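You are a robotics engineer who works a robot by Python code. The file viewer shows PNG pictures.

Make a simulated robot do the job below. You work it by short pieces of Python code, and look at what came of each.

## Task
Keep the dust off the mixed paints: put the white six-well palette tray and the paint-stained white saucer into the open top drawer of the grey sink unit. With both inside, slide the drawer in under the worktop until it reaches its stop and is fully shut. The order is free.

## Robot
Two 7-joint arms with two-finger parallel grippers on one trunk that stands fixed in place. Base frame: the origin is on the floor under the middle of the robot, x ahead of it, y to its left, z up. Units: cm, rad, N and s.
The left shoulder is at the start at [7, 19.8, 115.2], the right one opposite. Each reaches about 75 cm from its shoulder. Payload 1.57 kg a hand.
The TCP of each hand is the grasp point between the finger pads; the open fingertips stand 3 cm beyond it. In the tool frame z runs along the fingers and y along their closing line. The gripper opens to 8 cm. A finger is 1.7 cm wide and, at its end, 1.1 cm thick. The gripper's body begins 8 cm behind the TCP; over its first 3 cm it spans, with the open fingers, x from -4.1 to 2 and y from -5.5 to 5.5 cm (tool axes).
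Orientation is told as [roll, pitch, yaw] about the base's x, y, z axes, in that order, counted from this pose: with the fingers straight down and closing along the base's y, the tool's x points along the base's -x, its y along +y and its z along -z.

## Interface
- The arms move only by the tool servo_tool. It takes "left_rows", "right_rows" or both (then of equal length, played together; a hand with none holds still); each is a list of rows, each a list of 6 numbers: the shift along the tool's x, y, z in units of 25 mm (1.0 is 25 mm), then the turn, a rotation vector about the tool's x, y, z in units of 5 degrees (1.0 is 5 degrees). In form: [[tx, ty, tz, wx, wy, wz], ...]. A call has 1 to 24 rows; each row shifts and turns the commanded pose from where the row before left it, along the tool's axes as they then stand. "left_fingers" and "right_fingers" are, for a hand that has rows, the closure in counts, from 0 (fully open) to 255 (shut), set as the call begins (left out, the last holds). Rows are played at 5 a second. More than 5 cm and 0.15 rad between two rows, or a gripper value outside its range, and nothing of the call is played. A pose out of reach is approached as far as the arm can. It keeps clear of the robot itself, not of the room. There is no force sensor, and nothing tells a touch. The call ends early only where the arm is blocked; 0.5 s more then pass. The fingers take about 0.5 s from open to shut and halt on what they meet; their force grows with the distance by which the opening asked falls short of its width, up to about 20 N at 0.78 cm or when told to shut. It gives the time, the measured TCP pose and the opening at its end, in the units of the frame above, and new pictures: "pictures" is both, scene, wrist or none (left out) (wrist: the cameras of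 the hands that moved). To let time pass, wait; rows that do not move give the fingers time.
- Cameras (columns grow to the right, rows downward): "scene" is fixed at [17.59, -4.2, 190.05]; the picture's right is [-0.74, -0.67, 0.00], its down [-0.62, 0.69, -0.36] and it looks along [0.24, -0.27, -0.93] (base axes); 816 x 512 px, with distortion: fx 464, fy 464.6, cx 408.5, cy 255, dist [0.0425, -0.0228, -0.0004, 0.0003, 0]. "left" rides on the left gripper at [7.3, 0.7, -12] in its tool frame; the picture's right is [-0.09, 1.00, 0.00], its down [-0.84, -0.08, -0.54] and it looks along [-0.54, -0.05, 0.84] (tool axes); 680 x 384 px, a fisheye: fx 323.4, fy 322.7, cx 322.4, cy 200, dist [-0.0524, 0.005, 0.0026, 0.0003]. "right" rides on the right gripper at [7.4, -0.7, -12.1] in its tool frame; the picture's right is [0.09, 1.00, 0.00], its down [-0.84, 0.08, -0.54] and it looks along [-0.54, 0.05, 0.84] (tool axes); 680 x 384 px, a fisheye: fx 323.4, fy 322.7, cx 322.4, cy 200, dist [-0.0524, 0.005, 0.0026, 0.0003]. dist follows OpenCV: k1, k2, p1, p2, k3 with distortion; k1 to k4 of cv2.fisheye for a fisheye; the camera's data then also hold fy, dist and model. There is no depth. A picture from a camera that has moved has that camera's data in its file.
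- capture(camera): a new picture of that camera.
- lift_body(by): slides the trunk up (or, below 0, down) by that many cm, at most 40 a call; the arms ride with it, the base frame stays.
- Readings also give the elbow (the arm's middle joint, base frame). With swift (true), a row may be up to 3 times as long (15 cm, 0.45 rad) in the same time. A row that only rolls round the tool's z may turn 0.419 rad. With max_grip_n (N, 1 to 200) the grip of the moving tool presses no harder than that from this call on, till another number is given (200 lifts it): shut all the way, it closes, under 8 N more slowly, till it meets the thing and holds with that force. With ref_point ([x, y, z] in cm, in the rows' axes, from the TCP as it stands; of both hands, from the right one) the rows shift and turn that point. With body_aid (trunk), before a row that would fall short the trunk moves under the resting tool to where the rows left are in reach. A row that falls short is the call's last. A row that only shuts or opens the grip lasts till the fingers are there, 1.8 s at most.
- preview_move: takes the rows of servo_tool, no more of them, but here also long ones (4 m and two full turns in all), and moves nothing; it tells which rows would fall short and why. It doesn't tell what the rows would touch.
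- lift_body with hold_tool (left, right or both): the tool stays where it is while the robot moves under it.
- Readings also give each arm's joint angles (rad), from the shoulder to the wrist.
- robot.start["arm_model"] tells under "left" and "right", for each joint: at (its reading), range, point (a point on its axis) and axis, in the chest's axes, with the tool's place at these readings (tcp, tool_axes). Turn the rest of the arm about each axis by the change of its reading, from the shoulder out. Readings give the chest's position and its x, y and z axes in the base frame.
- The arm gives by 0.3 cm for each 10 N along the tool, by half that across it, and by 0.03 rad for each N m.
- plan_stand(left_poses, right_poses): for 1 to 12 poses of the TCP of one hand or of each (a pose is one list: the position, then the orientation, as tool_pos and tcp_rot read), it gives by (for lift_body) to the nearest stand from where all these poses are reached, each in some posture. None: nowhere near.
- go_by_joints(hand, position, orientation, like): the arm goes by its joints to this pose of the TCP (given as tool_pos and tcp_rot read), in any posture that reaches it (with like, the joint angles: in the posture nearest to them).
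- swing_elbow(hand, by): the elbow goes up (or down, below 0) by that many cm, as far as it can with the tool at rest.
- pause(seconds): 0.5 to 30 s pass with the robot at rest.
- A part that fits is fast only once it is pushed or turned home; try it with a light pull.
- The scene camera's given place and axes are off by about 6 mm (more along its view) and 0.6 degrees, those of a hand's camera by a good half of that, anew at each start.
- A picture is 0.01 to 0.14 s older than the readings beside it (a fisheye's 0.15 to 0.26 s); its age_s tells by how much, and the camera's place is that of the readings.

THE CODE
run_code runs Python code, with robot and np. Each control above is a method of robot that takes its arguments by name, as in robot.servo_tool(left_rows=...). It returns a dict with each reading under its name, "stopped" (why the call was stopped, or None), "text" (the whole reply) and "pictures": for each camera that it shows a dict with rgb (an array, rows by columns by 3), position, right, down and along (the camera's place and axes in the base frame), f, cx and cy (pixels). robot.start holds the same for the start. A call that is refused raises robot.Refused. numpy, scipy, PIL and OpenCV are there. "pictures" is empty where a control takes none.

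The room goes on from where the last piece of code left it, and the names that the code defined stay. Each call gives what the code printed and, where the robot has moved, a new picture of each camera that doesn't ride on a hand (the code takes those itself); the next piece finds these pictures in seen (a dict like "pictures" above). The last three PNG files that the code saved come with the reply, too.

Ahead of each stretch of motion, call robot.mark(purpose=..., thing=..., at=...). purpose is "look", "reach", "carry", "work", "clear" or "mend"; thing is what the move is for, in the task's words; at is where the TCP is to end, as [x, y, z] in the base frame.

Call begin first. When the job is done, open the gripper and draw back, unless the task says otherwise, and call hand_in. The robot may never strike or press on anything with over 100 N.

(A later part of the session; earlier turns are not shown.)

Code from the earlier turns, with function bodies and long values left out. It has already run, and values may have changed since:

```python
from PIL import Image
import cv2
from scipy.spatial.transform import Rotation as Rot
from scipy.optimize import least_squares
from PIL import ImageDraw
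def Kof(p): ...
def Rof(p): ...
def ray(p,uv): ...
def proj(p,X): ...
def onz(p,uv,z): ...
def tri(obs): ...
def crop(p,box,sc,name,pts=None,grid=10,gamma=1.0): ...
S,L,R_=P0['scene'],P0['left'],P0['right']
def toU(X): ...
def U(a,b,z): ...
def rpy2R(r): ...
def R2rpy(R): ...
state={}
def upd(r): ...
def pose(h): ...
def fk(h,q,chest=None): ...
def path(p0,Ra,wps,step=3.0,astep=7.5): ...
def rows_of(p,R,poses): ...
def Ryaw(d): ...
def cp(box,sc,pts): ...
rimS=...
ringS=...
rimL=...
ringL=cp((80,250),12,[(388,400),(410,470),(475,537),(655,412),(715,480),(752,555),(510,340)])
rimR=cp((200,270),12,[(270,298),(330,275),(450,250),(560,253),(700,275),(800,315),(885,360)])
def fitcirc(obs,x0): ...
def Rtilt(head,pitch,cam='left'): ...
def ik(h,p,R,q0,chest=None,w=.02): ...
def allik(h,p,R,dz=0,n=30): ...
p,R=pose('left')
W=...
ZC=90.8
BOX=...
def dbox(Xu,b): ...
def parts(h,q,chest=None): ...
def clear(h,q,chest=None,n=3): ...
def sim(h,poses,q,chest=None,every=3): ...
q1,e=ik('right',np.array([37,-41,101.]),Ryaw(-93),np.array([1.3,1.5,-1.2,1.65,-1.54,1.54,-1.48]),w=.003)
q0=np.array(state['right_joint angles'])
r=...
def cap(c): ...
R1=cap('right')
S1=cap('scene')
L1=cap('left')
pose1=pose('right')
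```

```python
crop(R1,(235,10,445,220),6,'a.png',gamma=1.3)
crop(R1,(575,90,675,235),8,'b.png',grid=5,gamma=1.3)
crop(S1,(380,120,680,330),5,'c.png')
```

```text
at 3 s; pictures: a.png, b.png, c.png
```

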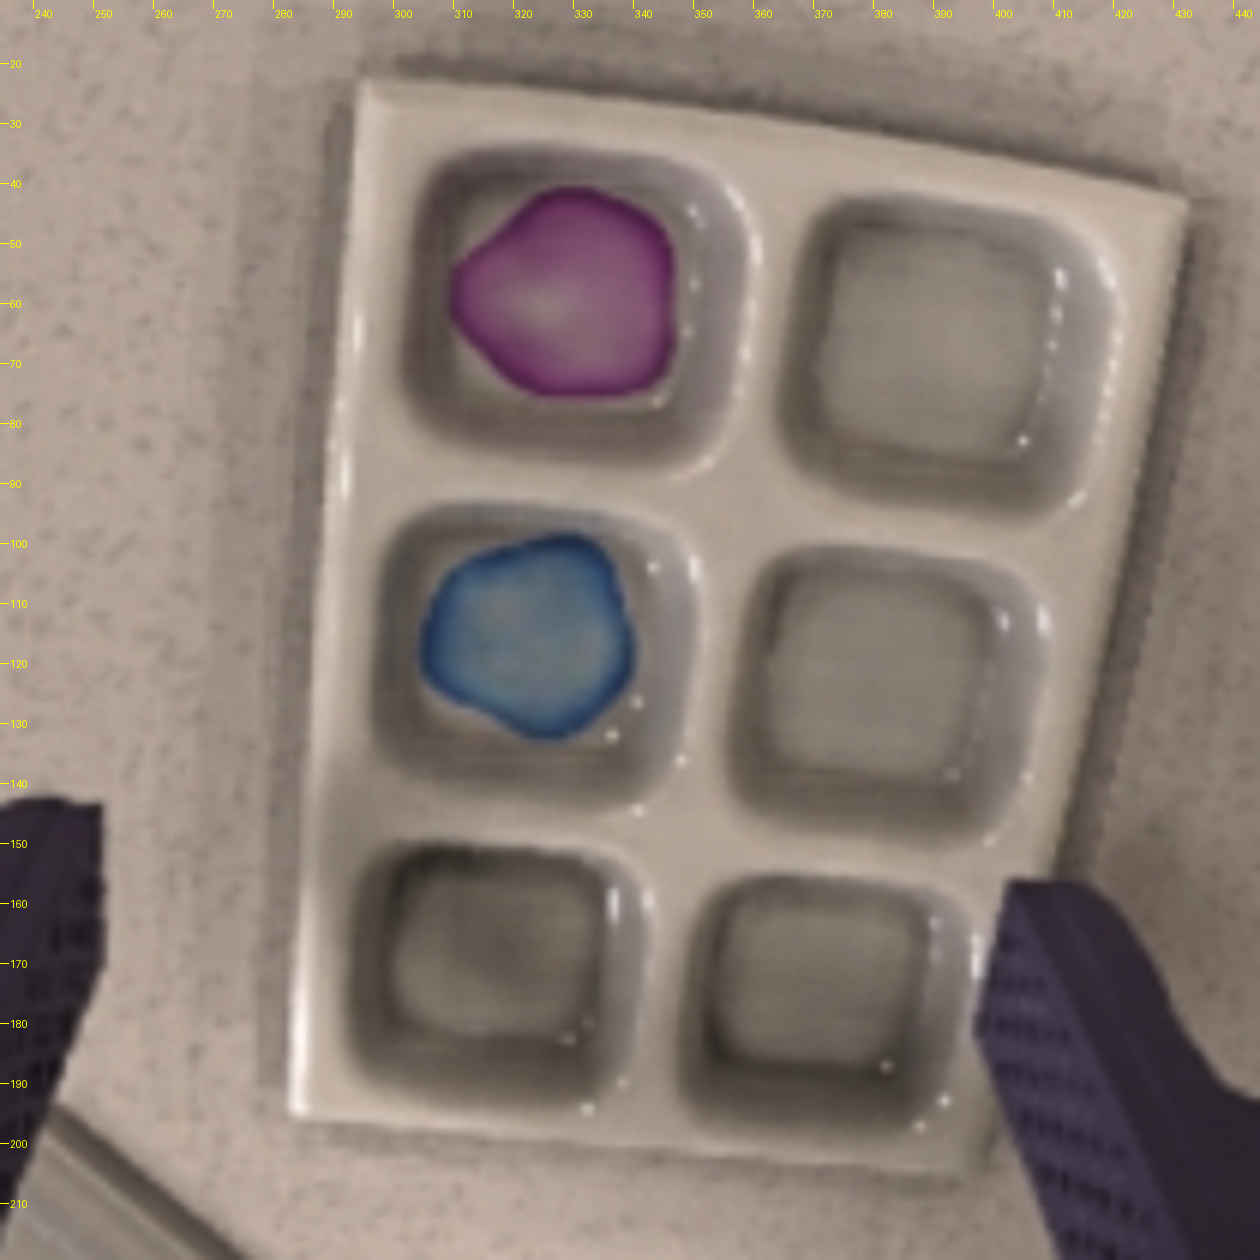

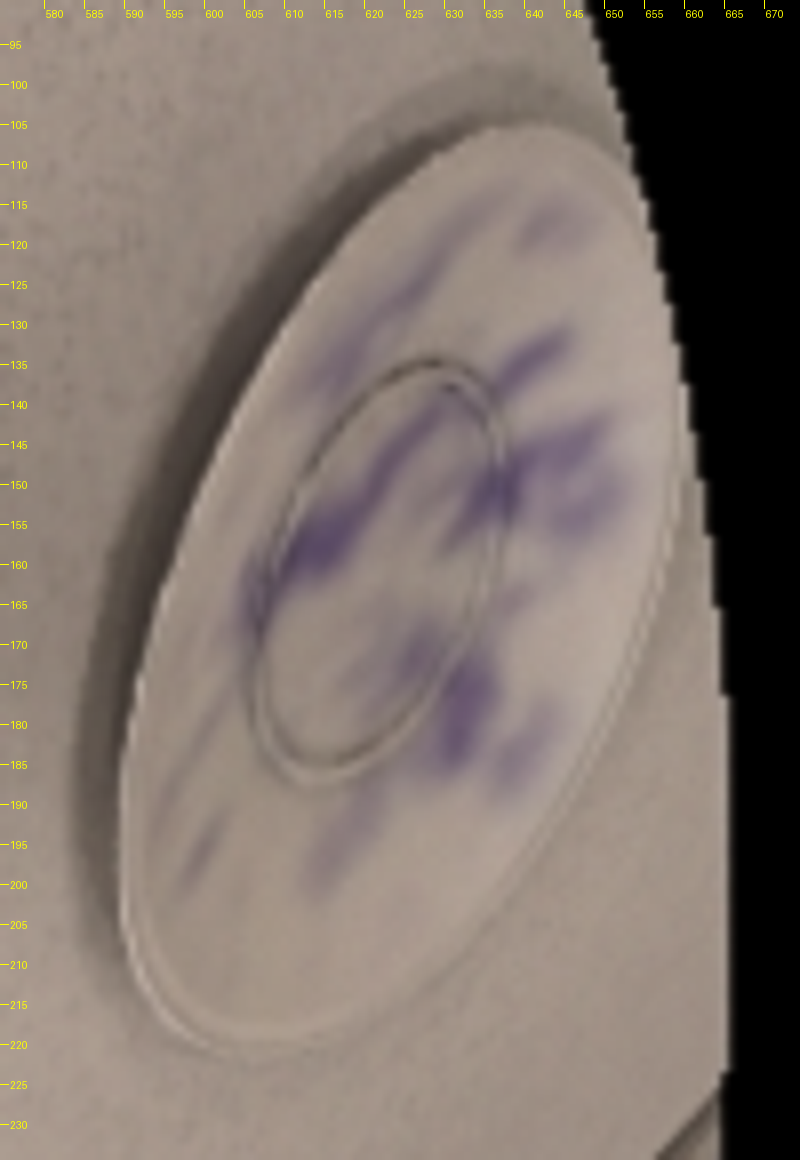

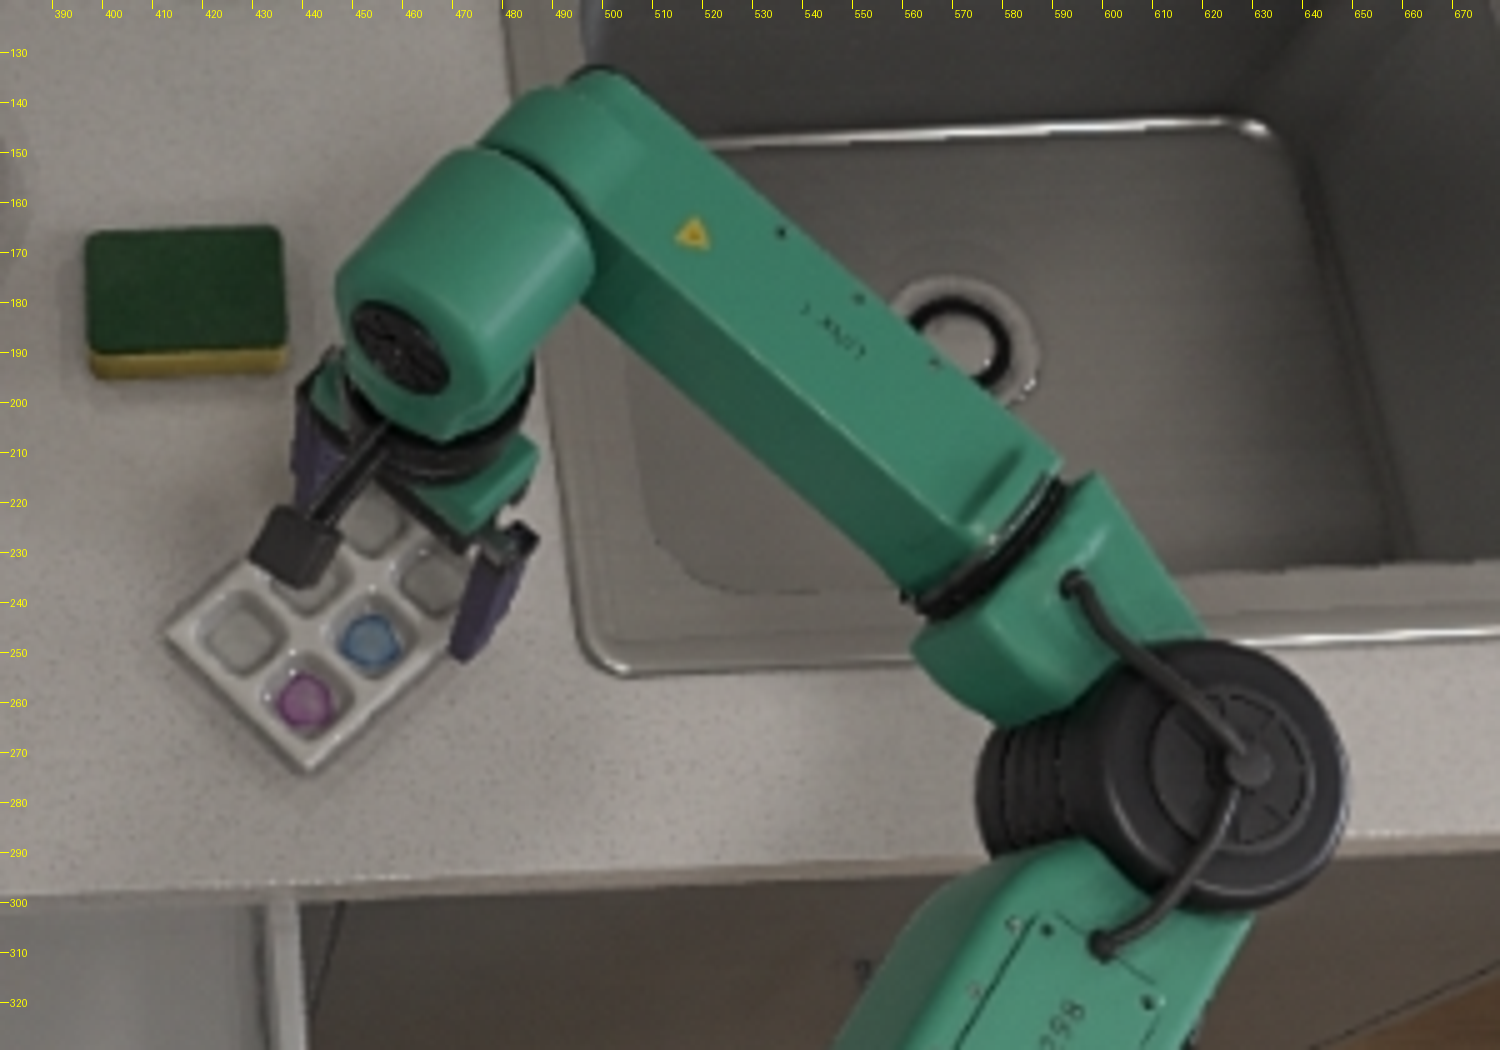

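```python
def centroid(p,guess,col,rad):
    a=p['rgb'].astype(float);u,v=map(int,guess);y0=max(0,v-rad);x0=max(0,u-rad)
    w=a[y0:v+rad,x0:u+rad]
    m=(w[...,0]+w[...,2])/2-w[...,1] if col=='p' else w[...,2]-w[...,0]+12
    m=m/w.mean(-1); mk=(m>.35*np.percentile(m,97)+.0).astype(np.uint8)
    cs,_=cv2.findContours(mk,cv2.RETR_EXTERNAL,cv2.CHAIN_APPROX_NONE);c=max(cs,key=cv2.contourArea);M=cv2.moments(c)
    return (x0+M['m10']/M['m00'],y0+M['m01']/M['m00'])
for nm,p,g,col,rad in [('S',S,(440,260),'p',10),('L',L,(64,100),'p',15),('R_',R_,(272,160),'p',14),('R1',R1,(330,59),'p',28),('S',S,(453,248),'b',10),('L',L,(46,106),'b',14),('R1',R1,(323,115),'b',26)]:
    print(nm,col,centroid(p,g,col,rad))
crop(L1,(0,70,110,200),9,'a.png',grid=5,gamma=1.3)
crop(R1,(440,140,600,384),5,'b.png')
p_,Rr=pose1
tips=np.array([[sx*.85,sy*4,3] for sy in(-1,1) for sx in(1,-1)])
print(proj(R1,p_+tips@Rr.T),proj(L1,p_+tips@Rr.T),proj(S1,p_+tips@Rr.T))
pl,Rl=pose('left');print(proj(L1,pl+tips@Rl.T))
crop(R1,(210,130,440,210),6,'c.png',pts=proj(R1,p_+tips@Rr.T),gamma=.7)
```

```text
S p (440.6631762652705, 260.0052356020942)
L p (64.09646302250803, 100.39228295819936)
R_ p (271.6752503576538, 160.10872675250357)
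R1 p (329.6881772602297, 59.091217855409994)
S b (453.6395534290271, 247.91068580542264)
L b (46.17338709677419, 106.20564516129032)
R1 b (323.1883416343848, 115.55727725511898)
[[245.57 141.49]
 [246.1  170.83]
 [400.86 154.48]
 [394.58 182.68]] [[ 10.39  97.14]
 [  4.54 100.29]
 [ 27.08 155.72]
 [ 21.08 157.28]] [[466.99 251.06]
 [472.36 245.84]
 [439.8  226.95]
 [445.16 221.94]]
[[249.06 158.25]
 [255.19 186.02]
 [402.57 145.46]
 [401.91 174.26]]
at 3 s; pictures: a.png, b.png, c.png
```

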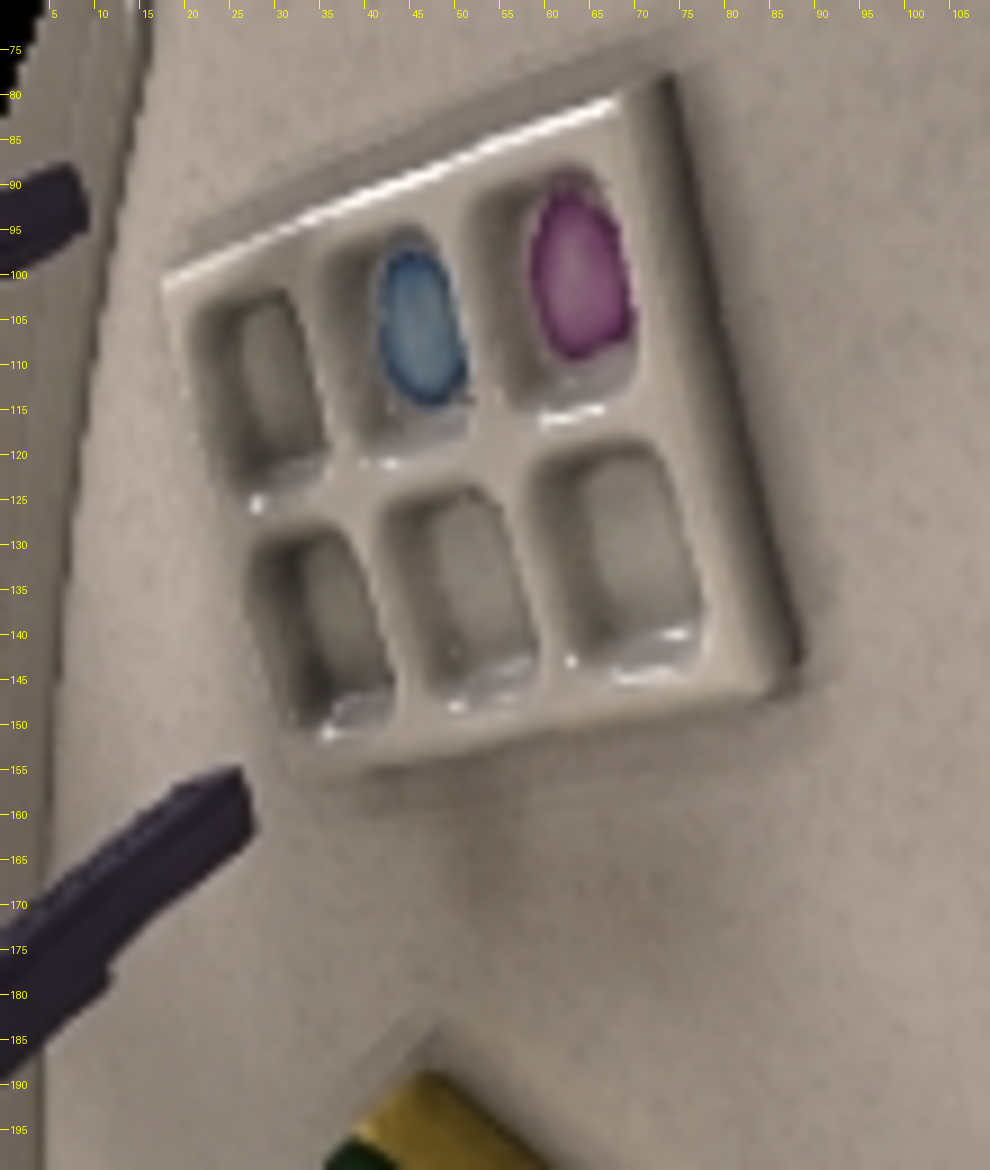

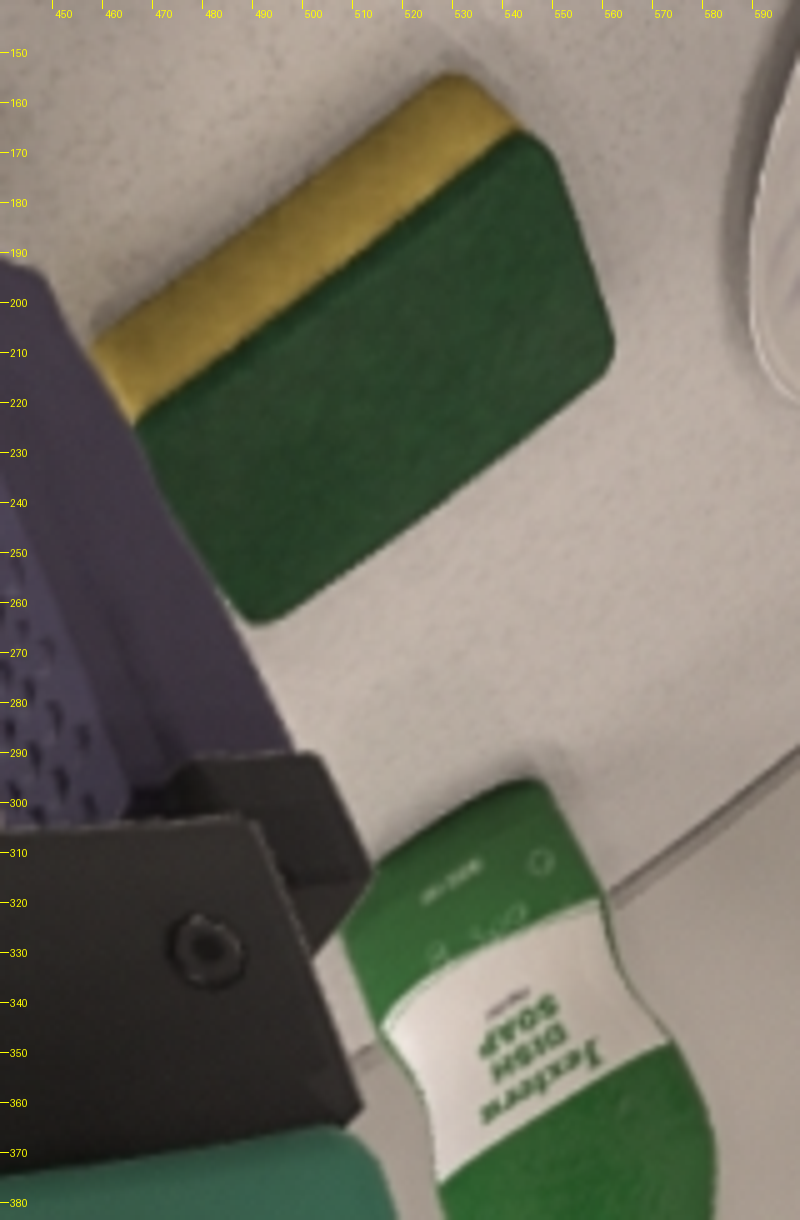

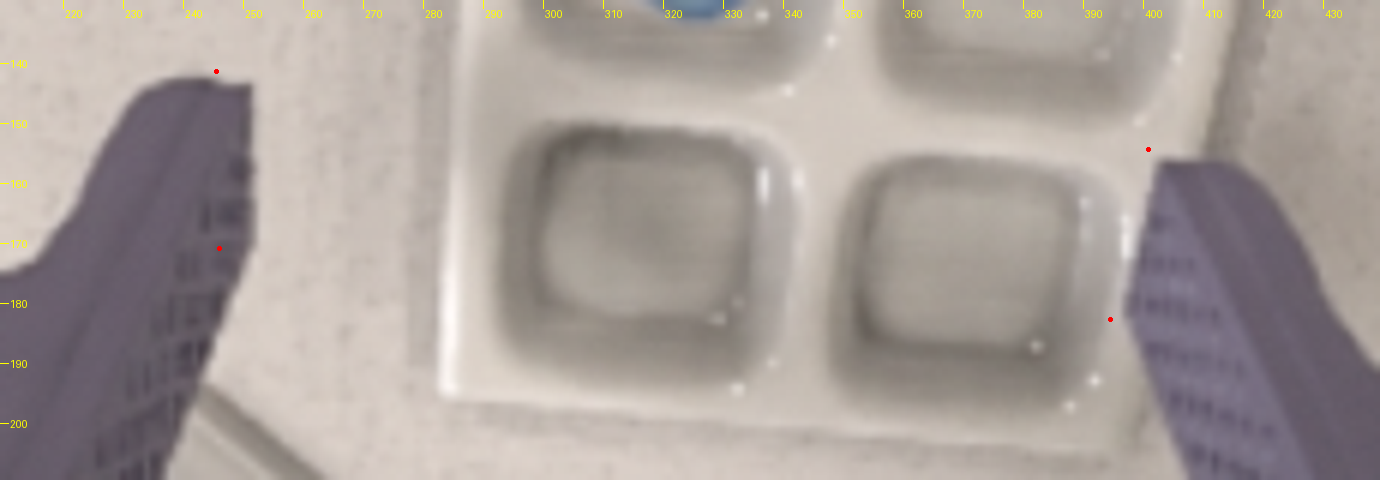

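```python
PIC={'S':(S,'s'),'L':(L,'l'),'R0':(R_,'r'),'R1':(R1,'r'),'L1':(L1,'l')}
def corr(p,m):
    q=dict(p);R=Rof(p);q['position']=p['position']+R.T@m[:3]
    R2=Rot.from_rotvec(np.radians(m[3:6])).as_matrix()@R
    q['right'],q['down'],q['along']=R2;return q
OBS={
'palA':{'S':(441,272.8),'L':(70,78.8),'R0':(289.5,148),'R1':(294.3,22.5)},
'palB':{'S':(412.7,246.3),'L':(84,147),'R0':(284.3,204),'R1':(432,42.7)},
'palC':{'S':(453,209.5),'L':(32,155.7),'R1':(396.5,205)},
'palD':{'L':(17.5,101),'R0':(197,137),'R1':(282.5,195.5)},
'purple':{'S':(440.66,260),'R0':(271.7,160.1),'R1':(329.7,59.1),'L':(64.3,100.4)},
'blue':{'S':(453.6,247.9),'L':(46.3,106.2),'R1':(323.2,115.6)},
'sau_blob':{'S':(343.3,145.7),'L':(127,303.5),'R1':(632,177.5)},
'sau_blob2':{'S':(355.5,165.2),'L':(122,281.5),'R1':(614.5,157)},
'sau_blob3':{'S':(371,153.8),'L':(99.5,278.5),'R1':(600,196)},
'sp_bl':{'S':(397,166.5),'L':(71.5,250.5),'R1':(562.5,211.5)},
'sp_br':{'S':(435,165),'L':(34.5,221),'R1':(491,264.5)},
'corner':{'S':(209.2,307),'L':(404,265.3)},
'floor_FL':{'L':(459.5,91.5),'R0':(516.5,193)},
'wall_FL':{'L':(482,106),'R0':(533.5,212.5)},
'front_Lo':{'L':(521.5,120),'R0':(553,224)},
'wall_FR':{'S':(438.7,408.3),'R0':(445,31)},
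'handle_L':{'S':(296,450.5),'R0':(534.5,149)},
'handle_R':{'S':(389,445.5),'R0':(498.5,65)},
}
tipw=lambda P,Rm:P+np.array([[sx*.82,sy*4,3] for sy in(-1,1) for sx in(1,-1)])@Rm.T
tr=tipw(*pose1);tl=tipw(pl,Rl)
KNOWN=[('R1',tr[0],(251.3,143.5)),('R1',tr[1],(251.8,169.5)),('R1',tr[2],(402.3,156)),('R1',tr[3],(396.8,181.5)),
('L1',tl[0],(244,158.5)),('L1',tl[1],(248.7,185)),('L1',tl[2],(400.5,144.3)),('L1',tl[3],(399.7,171.5)),
('L1',tr[2],(26.3,154.7)),('L1',tr[3],(27.8,161.5))][:8]
def BA(verbose=True):
    global MT,PT,CP
    names=list(OBS);pn=list(PIC)
    X0=[tri([(PIC[k][0],uv) for k,uv in OBS[n].items()])[0] for n in names]
    def unpack(x):
        M={c:x[6*i:6*i+6] for i,c in enumerate('slr')}
        E={k:x[18+6*i:24+6*i] for i,k in enumerate(pn)}
        return M,E,x[18+6*len(pn):].reshape(-1,3)
    def f(x):
        M,E,X=unpack(x);C={k:corr(PIC[k][0],M[PIC[k][1]]+E[k]) for k in pn};res=[]
        for c in 'slr': res+=list(M[c]/(np.array([.4,.4,.8,.4,.4,.4]) if c=='s' else np.array([.25,.25,.4,.25,.25,.25])))
        for k in pn: res+=list(E[k]/(np.array([.04]*3+[.08]*3) if PIC[k][1]!='s' else .001))
        for k in pn:
            idx=[i for i,n in enumerate(names) if k in OBS[n]]
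            if idx: res+=list(((proj(C[k],X[idx])-np.array([OBS[names[i]][k] for i in idx]))/.6).ravel())
        for k,Xk,uv in KNOWN: res+=list((proj(corr(PIC[k][0],M[PIC[k][1]]),Xk)-uv)/1.0)
        return np.array(res)
    o=least_squares(f,np.r_[np.zeros(18+6*len(pn)),np.ravel(X0)],loss='soft_l1',f_scale=1.5)
    MT,E,X=unpack(o.x);PT=dict(zip(names,X));CP={k:corr(PIC[k][0],MT[PIC[k][1]]+E[k]) for k in pn}
    if verbose:
        print(MT,'cost',o.cost)
        for n in names: print(n,PT[n],'U',toU(PT[n]),{k:tuple(np.round(proj(CP[k],PT[n])-uv,1).tolist()) for k,uv in OBS[n].items()})
        print([np.round(proj(CP[k],Xk)-uv,1) for k,Xk,uv in KNOWN])
BA()
print(proj(CP['L1'],tr),proj(CP['S'],tr))
rimR1=cp((575,90),8,[(530,123),(440,148),(360,220),(280,335),(200,475),(150,630),(122,770),(120,900),(150,1000),(220,1055),(320,1045),(420,985),(520,870),(600,750),(660,600),(682,450)])
ringR1=cp((575,90),8,[(430,365),(360,400),(290,510),(256,680),(275,755),(325,774),(400,735),(490,590),(502,440),(478,385)])
print(fitcirc([(CP['S'],rimS),(CP['L'],rimL),(CP['R0'],rimR),(CP['R1'],rimR1)],[71,-42,92,7]))
print(fitcirc([(CP['S'],ringS),(CP['L'],ringL),(CP['R1'],ringR1)],[71,-42,91,3]))
```

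```text
{'s': array([-0.06,  0.01,  0.13,  0.29,  0.1 ,  0.09]), 'l': array([ 0.22,  0.05,  0.33, -0.08,  0.02,  0.04]), 'r': array([-0.21,  0.04, -0.43, -0.03,  0.01, -0.21])} cost 19.191150571881707
palA [ 34.77 -33.84  91.8 ] U [48.52  0.66 91.8 ] {'S': (0.4, 0.7), 'L': (-0.7, 0.5), 'R0': (1.0, -1.1), 'R1': (0.4, 0.1)}
palB [ 43.98 -34.44  91.98] U [55.46  6.75 91.98] {'S': (-0.1, -0.6), 'L': (0.2, -0.7), 'R0': (-0.4, 0.7), 'R1': (-0.1, -0.2)}
palC [ 43.02 -47.47  92.22] U [63.99 -3.14 92.22] {'S': (-0.1, 0.1), 'L': (0.2, 0.5), 'R1': (-0.3, 0.0)}
palD [ 33.91 -47.01  92.01] U [57.22 -9.26 92.01] {'L': (-0.2, -0.4), 'R0': (-0.3, 0.2), 'R1': (0.1, -0.2)}
purple [ 37.16 -36.41  91.27] U [52.03  0.53 91.27] {'S': (0.0, -0.4), 'R0': (-0.0, -0.1), 'R1': (0.1, -0.1), 'L': (-0.1, -0.1)}
blue [ 36.87 -40.57  91.4 ] U [54.76 -2.62 91.4 ] {'S': (0.0, -0.3), 'L': (0.1, 0.1), 'R1': (-0.1, -0.1)}
sau_blob [ 74.54 -42.82  91.94] U [82.98 22.43 91.94] {'S': (0.4, 0.2), 'L': (0.5, -0.2), 'R1': (0.2, 0.3)}
sau_blob2 [ 68.8  -40.84  91.62] U [77.53 19.77 91.62] {'S': (-0.7, 0.0), 'L': (-0.3, -0.1), 'R1': (-0.1, 0.0)}
sau_blob3 [ 67.64 -45.44  92.46] U [79.96 15.7  92.46] {'S': (-0.1, 0.3), 'L': (0.1, 0.2), 'R1': (-0.1, 0.1)}
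sp_bl [ 59.87 -46.49  94.03] U [75.2   9.46 94.03] {'S': (0.0, -0.2), 'L': (-0.3, 0.5), 'R1': (-0.2, -0.3)}
sp_br [ 53.32 -52.71  94.18] U [74.98  0.43 94.18] {'S': (-0.2, 0.2), 'L': (0.3, -0.3), 'R1': (0.1, 0.3)}
corner [67.4   5.71 91.02] U [43.63 51.7  91.02] {'S': (-0.0, 0.0), 'L': (-0.0, 0.0)}
floor_FL [47.19 17.66 75.6 ] U [20.88 45.86 75.6 ] {'L': (-0.1, 0.1), 'R0': (0.2, -0.2)}
wall_FL [47.01 17.57 84.06] U [20.82 45.66 84.06] {'L': (-0.0, 0.0), 'R0': (0.0, -0.0)}
front_Lo [47.97 22.84 86.73] U [17.77 50.07 86.73] {'L': (0.1, -0.1), 'R0': (-0.2, 0.1)}
wall_FR [ 16.38 -12.57  83.33] U [20.47  2.69 83.33] {'S': (0.6, 0.5), 'R0': (-0.1, 0.6)}
handle_L [34.   14.5  79.84] U [13.79 34.3  79.84] {'S': (-0.3, -0.5), 'R0': (0.3, -0.6)}
handle_R [19.56  0.27 79.78] U [13.64 14.03 79.78] {'S': (-0.1, -0.1), 'R0': (0.0, -0.1)}
[array([-0.4, -0.3]), array([-0.5,  1.4]), array([-0. , -0.6]), array([-0.4,  0.4]), array([-0.2, -1. ]), array([ 1.3, -0.2]), array([-0.4,  0. ]), array([-0.1,  1.3])]
[[  8.01  96.61]
 [  2.44  99.66]
 [ 24.61 155.31]
 [ 18.89 156.82]] [[468.32 248.62]
 [473.52 243.59]
 [441.11 224.43]
 [446.31 219.6 ]]
(array([ 70.81, -41.13,  93.04,   7.48]), np.float64(0.6509196134806683))
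(array([ 70.87, -41.04,  91.7 ,   3.29]), np.float64(0.5022384533214866))
at 3 s; pictures: none, as the robot has not moved
```

```python
from scipy.ndimage import gaussian_filter, map_coordinates
def ortho(p,x0,x1,y0,y1,z,res,color=False):
    xs=np.arange(x0,x1,res);ys=np.arange(y1,y0,-res);X,Y=np.meshgrid(xs,ys)
    uv=proj(p,np.c_[X.ravel(),Y.ravel(),np.full(X.size,z)]).astype(np.float32)
    im=p['rgb'] if color else p['rgb'].astype(np.float32).mean(-1)
    return cv2.remap(im,uv[:,0].reshape(X.shape),uv[:,1].reshape(X.shape),cv2.INTER_CUBIC)
def hp(a,s1=1.2,s2=5): return gaussian_filter(a,s1)-gaussian_filter(a,s2)
def match(p,q,box,z,res=.06,m=14):
    a=hp(ortho(p,*box,z,res));b=hp(ortho(q,*box,z,res))
    c=cv2.matchTemplate(a,b[m:-m,m:-m],cv2.TM_CCOEFF_NORMED);i=np.unravel_index(c.argmax(),c.shape)
    return round(float(c.max()),2),round((i[1]-m)*res,2),round(-(i[0]-m)*res,2)
for box in [(35,43,-32.5,-28),(45.5,52,-39,-30),(27.5,33,-44,-37)]:
    for z in (90.4,90.8,91.2):
        print(box,z,'R0',match(CP['R1'],CP['R0'],box,z),'L',match(CP['R1'],CP['L'],box,z))
for z in(90.4,90.6,90.8,91): print(z,proj(CP['L'],[[34.77,-33.84,z],[43.98,-34.44,z]]))
o=ortho(CP['R1'],32,46,-49,-32,92.0,.015,True);im=Image.fromarray(o);d=ImageDraw.Draw(im)
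for x in range(33,46): d.line([(x-32)/.015,0,(x-32)/.015,im.size[1]],fill=(255,255,0),width=1);d.text(((x-32)/.015+2,2),str(x),fill=(255,0,0))
for y in range(-48,-32): d.line([0,(-32-y)/.015,im.size[0],(-32-y)/.015],fill=(255,255,0));d.text((2,(-32-y)/.015+2),str(y),fill=(255,0,0))
im.save('a.png')
```

```text
(35, 43, -32.5, -28) 90.4 R0 (0.08, np.float64(0.84), np.float64(-0.84)) L (0.07, np.float64(0.84), np.float64(-0.06))
(35, 43, -32.5, -28) 90.8 R0 (0.06, np.float64(0.84), np.float64(-0.84)) L (0.04, np.float64(0.84), np.float64(-0.42))
(35, 43, -32.5, -28) 91.2 R0 (0.05, np.float64(0.78), np.float64(-0.84)) L (0.09, np.float64(-0.6), np.float64(-0.24))
(45.5, 52, -39, -30) 90.4 R0 (0.36, np.float64(0.06), np.float64(-0.06)) L (0.25, np.float64(0.06), np.float64(0.24))
(45.5, 52, -39, -30) 90.8 R0 (0.39, np.float64(0.18), np.float64(-0.06)) L (0.48, np.float64(0.06), np.float64(-0.06))
(45.5, 52, -39, -30) 91.2 R0 (0.44, np.float64(0.24), np.float64(-0.06)) L (0.69, np.float64(0.0), np.float64(-0.42))
(27.5, 33, -44, -37) 90.4 R0 (0.35, np.float64(-0.3), np.float64(-0.06)) L (0.58, np.float64(-0.06), np.float64(0.3))
(27.5, 33, -44, -37) 90.8 R0 (0.34, np.float64(-0.06), np.float64(0.0)) L (0.27, np.float64(-0.06), np.float64(-0.06))
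(27.5, 33, -44, -37) 91.2 R0 (0.26, np.float64(0.18), np.float64(0.06)) L (0.16, np.float64(-0.06), np.float64(-0.42))
90.4 [[ 75.87  76.36]
 [ 90.66 141.33]]
90.6 [[ 74.94  76.75]
 [ 89.85 141.94]]
90.8 [[ 74.    77.15]
 [ 89.04 142.56]]
91 [[ 73.06  77.56]
 [ 88.23 143.18]]
at 3 s; pictures: a.png
```

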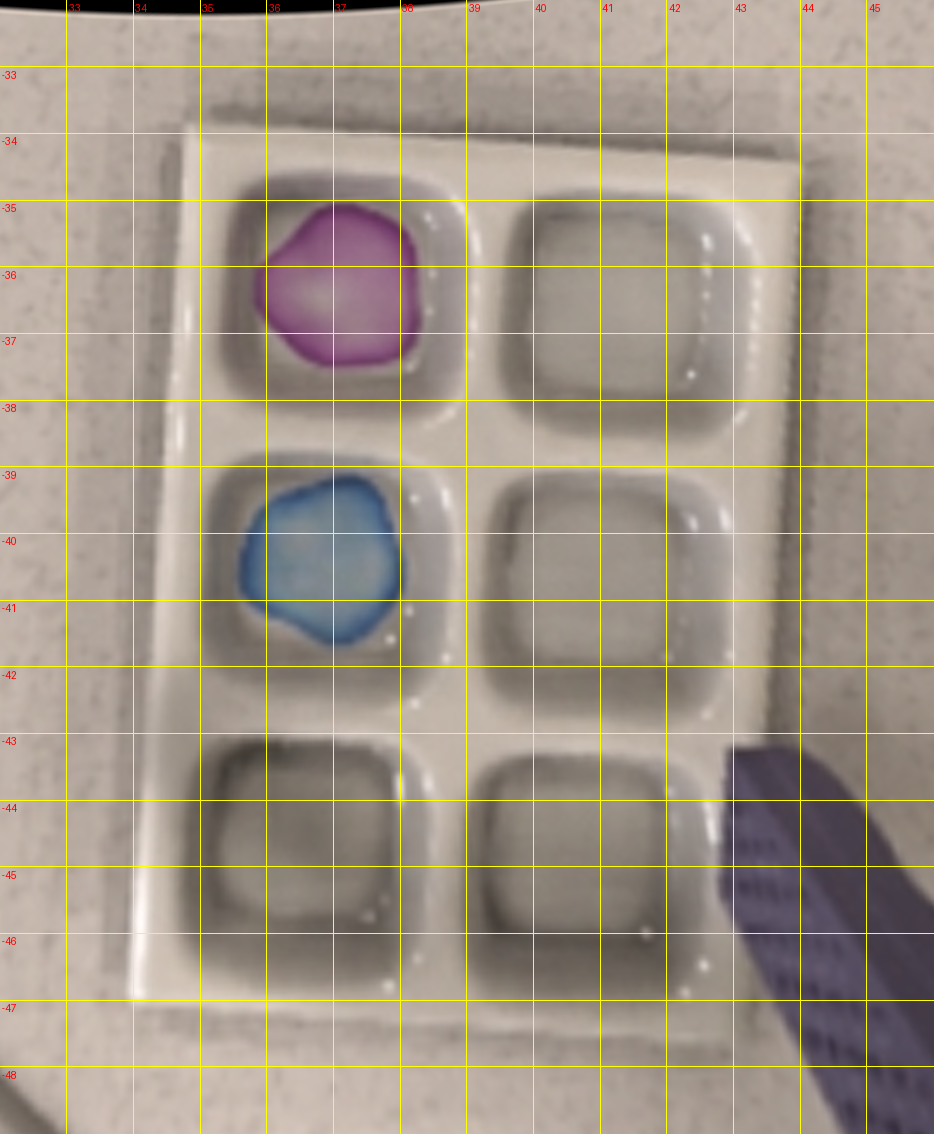

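```python
ZC=90.75
def smooth(p0,Ra,wps,n,ease=True):
    """n poses along a polyline with rounded corners, eased at both ends"""
    P=[np.array(p0,float)]+[np.array(w[0],float) for w in wps];Q=[Ra]+[w[1] for w in wps]
    fine=path(P[0],Q[0],list(zip(P[1:],Q[1:])),step=.1,astep=.25);fine=[(P[0],Q[0])]+fine
    m=len(fine)-1;t=np.arange(1,n+1)/n
    if ease:
        k=min(.3,2.5/n);v=np.minimum(1,np.minimum(np.linspace(0,1,1001),np.linspace(1,0,1001))/k)+.08;s=np.cumsum(v);s=(s-s[0])/(s[-1]-s[0]);t=np.interp(t,np.linspace(0,1,1001),s)
    return [fine[int(round(x*m))] for x in t]
def move(h,poses,fingers=None,preview=False,**kw):
    p,R=pose(h);rows=rows_of(p,R,poses);a={h+'_rows':rows}
    if preview: return robot.preview_move(**a)['text']
    if fingers is not None: a[h+'_fingers']=fingers
    r=upd(robot.servo_tool(**a,**kw))
    p,R=pose(h);e=poses[-1]
    print('stopped',r['stopped'],'t',r['t'],'pos',p,'U',toU(p),'err',p-e[0],'rot err deg',np.degrees(Rot.from_matrix(R@e[1].T).as_rotvec()),'w',r[h+'_gripper_width'],'\n  q',r[h+'_joint angles'],'elbU',toU(r[h+'_elbow']),'chest',r['chest position'])
    return r
p,R=pose('right')
G=np.array([36.95,-40.58,94.42])
move('right',smooth(p,R,[(G+[0,0,3.5],Ryaw(-93.6)),(G,Ryaw(-93.6))],7),fingers=36)
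R2=cap('right');L2=cap('left');pose2=pose('right')
crop(R2,(150,0,560,300),3,'a.png',grid=20);crop(L2,(0,60,110,200),9,'b.png',grid=5)
```

```text
stopped None t 4.7 pos [ 36.91 -40.61  94.5 ] U [54.81 -2.62 94.5 ] err [-0.04 -0.03  0.08] rot err deg [-0.13 -0.28 -0.14] w 6.87 
  q [0.848, 1.649, -0.866, 1.689, -1.525, 1.543, -1.45] elbU [ 37.57 -26.1  116.18] chest [0.14, -0.18, 114.85]
at 5 s; pictures: scene, a.png, b.png
```

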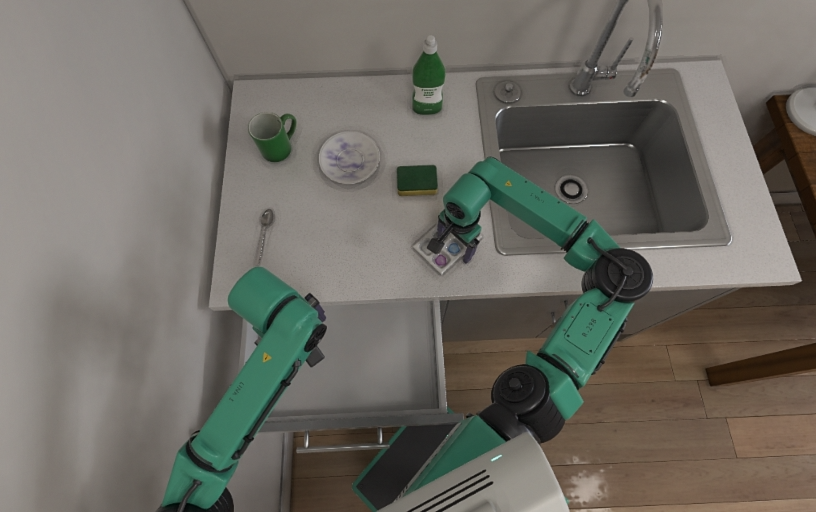

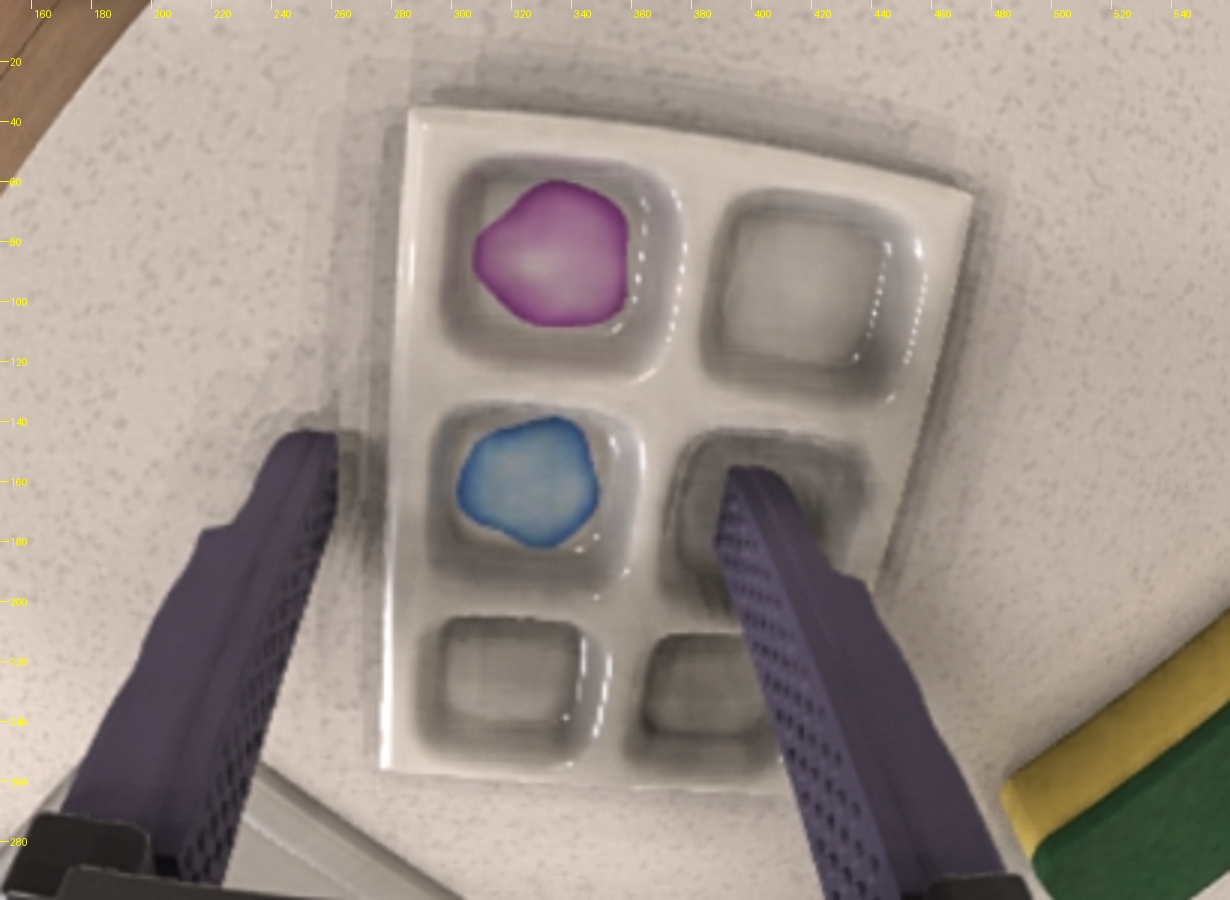

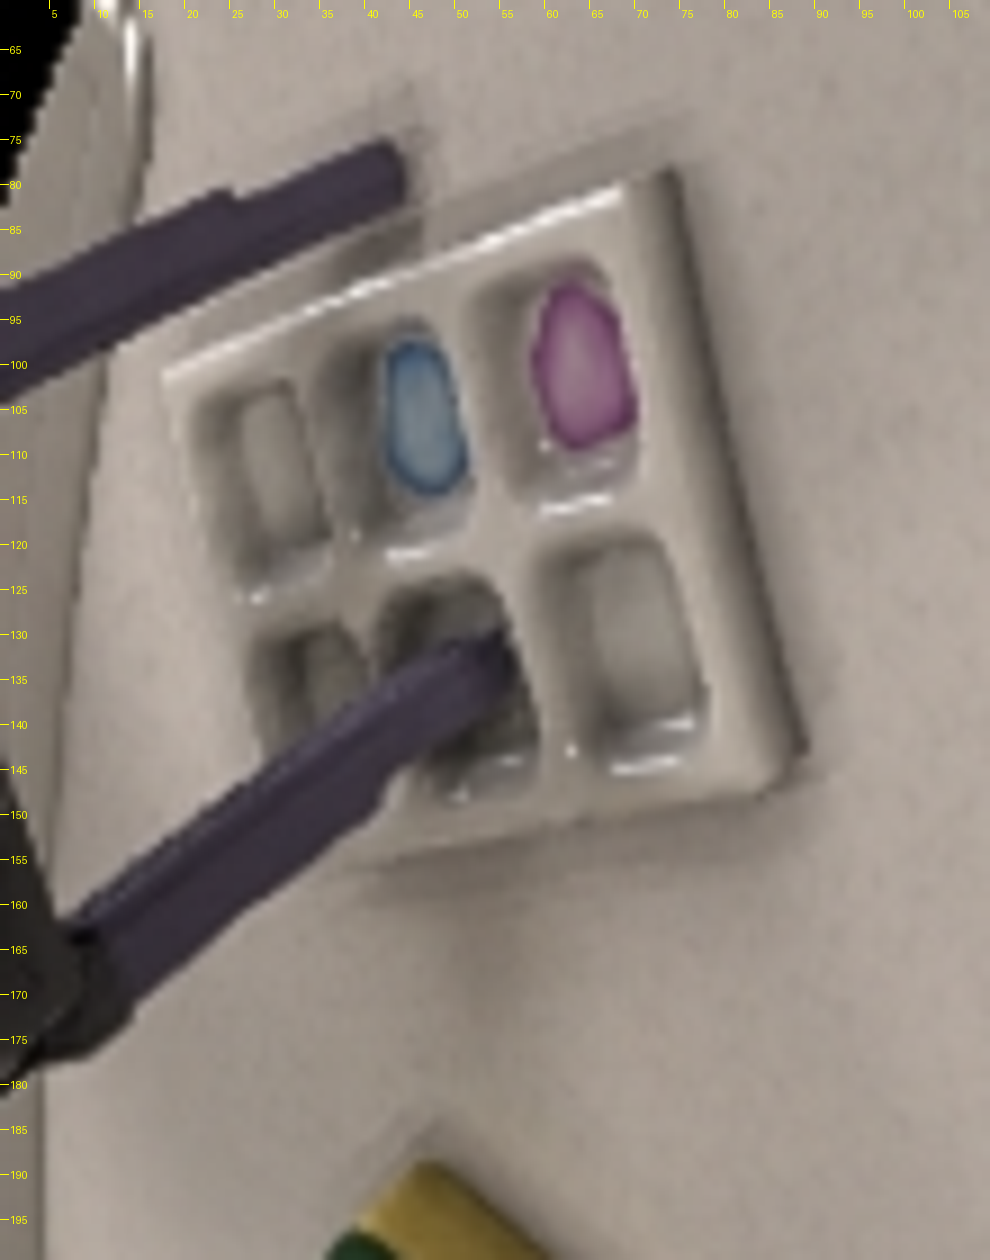

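```python
PIC['R2']=(R2,'r')
OBS['palA']['R2']=(285.7,35.3);OBS['palB']['R2']=(473.7,64.7);OBS['palD']['R2']=(276,256)
OBS['purple']['R2']=centroid(R2,(335,85),'p',34);OBS['blue']['R2']=centroid(R2,(326,160),'b',30)
BA(False)
for n in ['palA','palB','palC','palD','purple','blue']: print(n,PT[n],{k:tuple(np.round(proj(CP[k],PT[n])-uv,1).tolist()) for k,uv in OBS[n].items()})
print(MT)
for box in [(45.5,51,-39,-32),(28,32.5,-42,-36.5)]:
    for z in (90.4,90.8,91.2): print(box,z,match(CP['R2'],CP['R1'],box,z,res=.03),match(CP['R2'],CP['L'],box,z))
P2,Q2=pose2
t=P2+np.array([[.82,-3.43,3],[.82,3.43,3]])@Q2.T
print(t,tri([(corr(L2,MT['l']),(44.7,80.7)),(CP['R2'],(261.7,143.7))]))
# depth of the empty well's floor: far floor edge in two views
crop(R2,(370,50,470,150),10,'a.png',grid=5,gamma=1.6)
```

```text
palA [ 34.8  -33.83  91.66] {'S': (0.4, 0.7), 'L': (-0.7, 0.5), 'R0': (1.0, -1.0), 'R1': (0.8, 0.3), 'R2': (-0.2, -0.1)}
palB [ 44.02 -34.45  91.87] {'S': (-0.1, -0.7), 'L': (0.1, -0.5), 'R0': (-0.5, 0.8), 'R1': (-0.1, 0.2), 'R2': (-0.0, -0.3)}
palC [ 43.06 -47.51  92.06] {'S': (-0.1, 0.1), 'L': (0.2, 0.5), 'R1': (-0.3, 0.0)}
palD [ 33.89 -47.02  91.83] {'L': (-0.2, -0.6), 'R0': (-0.2, -0.1), 'R1': (-0.1, -0.6), 'R2': (0.4, 0.4)}
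purple [ 37.18 -36.4   91.14] {'S': (0.0, -0.4), 'R0': (0.1, -0.1), 'R1': (0.1, -0.2), 'L': (-0.0, -0.1), 'R2': (-0.0, 0.1)}
blue [ 36.88 -40.56  91.21] {'S': (-0.1, -0.2), 'L': (0.4, -0.1), 'R1': (-0.0, -0.5), 'R2': (-0.0, 0.5)}
{'s': array([-0.08,  0.02,  0.04,  0.31,  0.11,  0.05]), 'l': array([ 0.19,  0.03,  0.34, -0.01, -0.07, -0.03]), 'r': array([-0.2 ,  0.06, -0.4 , -0.09,  0.01, -0.23])}
(45.5, 51, -39, -32) 90.4 (0.91, np.float64(0.03), np.float64(-0.06)) (0.64, np.float64(0.12), np.float64(0.18))
(45.5, 51, -39, -32) 90.8 (0.9, np.float64(-0.03), np.float64(-0.03)) (0.67, np.float64(0.0), np.float64(-0.18))
(45.5, 51, -39, -32) 91.2 (0.88, np.float64(-0.12), np.float64(0.0)) (0.66, np.float64(-0.18), np.float64(-0.48))
(28, 32.5, -42, -36.5) 90.4 (0.52, np.float64(0.06), np.float64(0.03)) (0.36, np.float64(-0.06), np.float64(0.18))
(28, 32.5, -42, -36.5) 90.8 (0.49, np.float64(0.12), np.float64(0.09)) (0.37, np.float64(0.06), np.float64(-0.12))
(28, 32.5, -42, -36.5) 91.2 (0.44, np.float64(0.15), np.float64(0.15)) (0.31, np.float64(0.18), np.float64(-0.42))
[[ 33.56 -39.58  91.48]
 [ 40.4  -40.02  91.52]] (array([ 33.33, -39.67,  91.05]), [array([0.2, 0.4]), array([-1.2,  0.3])])
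at 5 s; pictures: a.png
```

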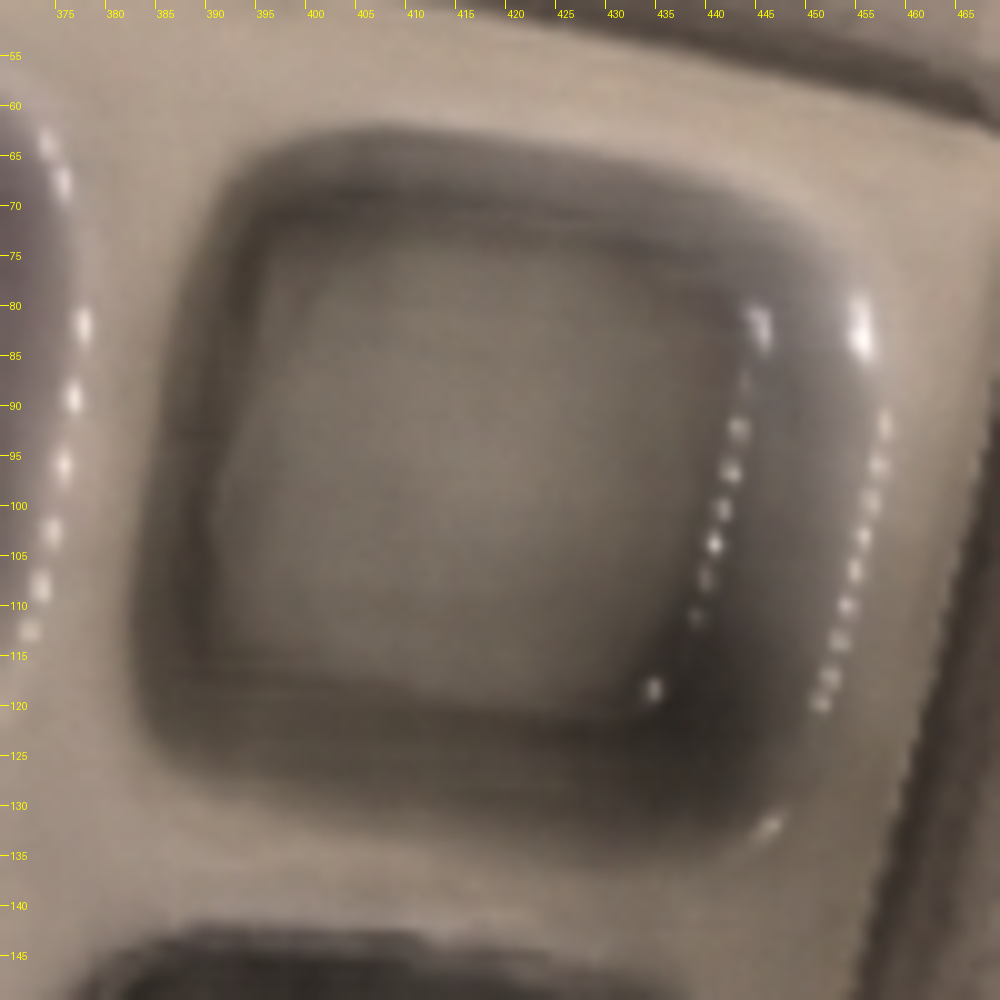

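```python
r=upd(robot.servo_tool(right_rows=[[0,0,.08,0,0,0]]+[[0]*6]*4,right_fingers=255,max_grip_n=18))
print(r['text'])
R3=cap('right');L3=cap('left')
crop(R3,(150,0,560,300),3,'a.png',grid=20);crop(L3,(0,60,110,200),9,'b.png',grid=5)
```

```text
t: 5.7
left_tool_pos: [42.62, -3.52, 110.81]
left_tcp_rot: [0.0, 0.001, 0.002]
left_gripper_width: 8.02
left_joint angles: [1.854, 0.202, -1.312, 1.569, 1.861, -1.876, 1.449]
left_elbow: [30.94, 22.06, 122.49]
right_tool_pos: [36.89, -40.58, 94.48]
right_tcp_rot: [0.013, 0.0, -1.635]
right_gripper_width: 4.95
right_joint angles: [0.845, 1.658, -0.871, 1.691, -1.518, 1.525, -1.454]
right_elbow: [8.03, -44.6, 116.1]
right joints allow a turn about the tool's z of: [4.363, -1.396]
trunk travel left (down, up): [-72.2, 21.8]
chest position: [0.04, 0.07, 114.75]
chest axes: [[1.0, 0.0, -0.0008], [0.0, 1.0, 0.0002], [0.0008, -0.0002, 1.0]]
at 6 s; pictures: scene, a.png, b.png
```

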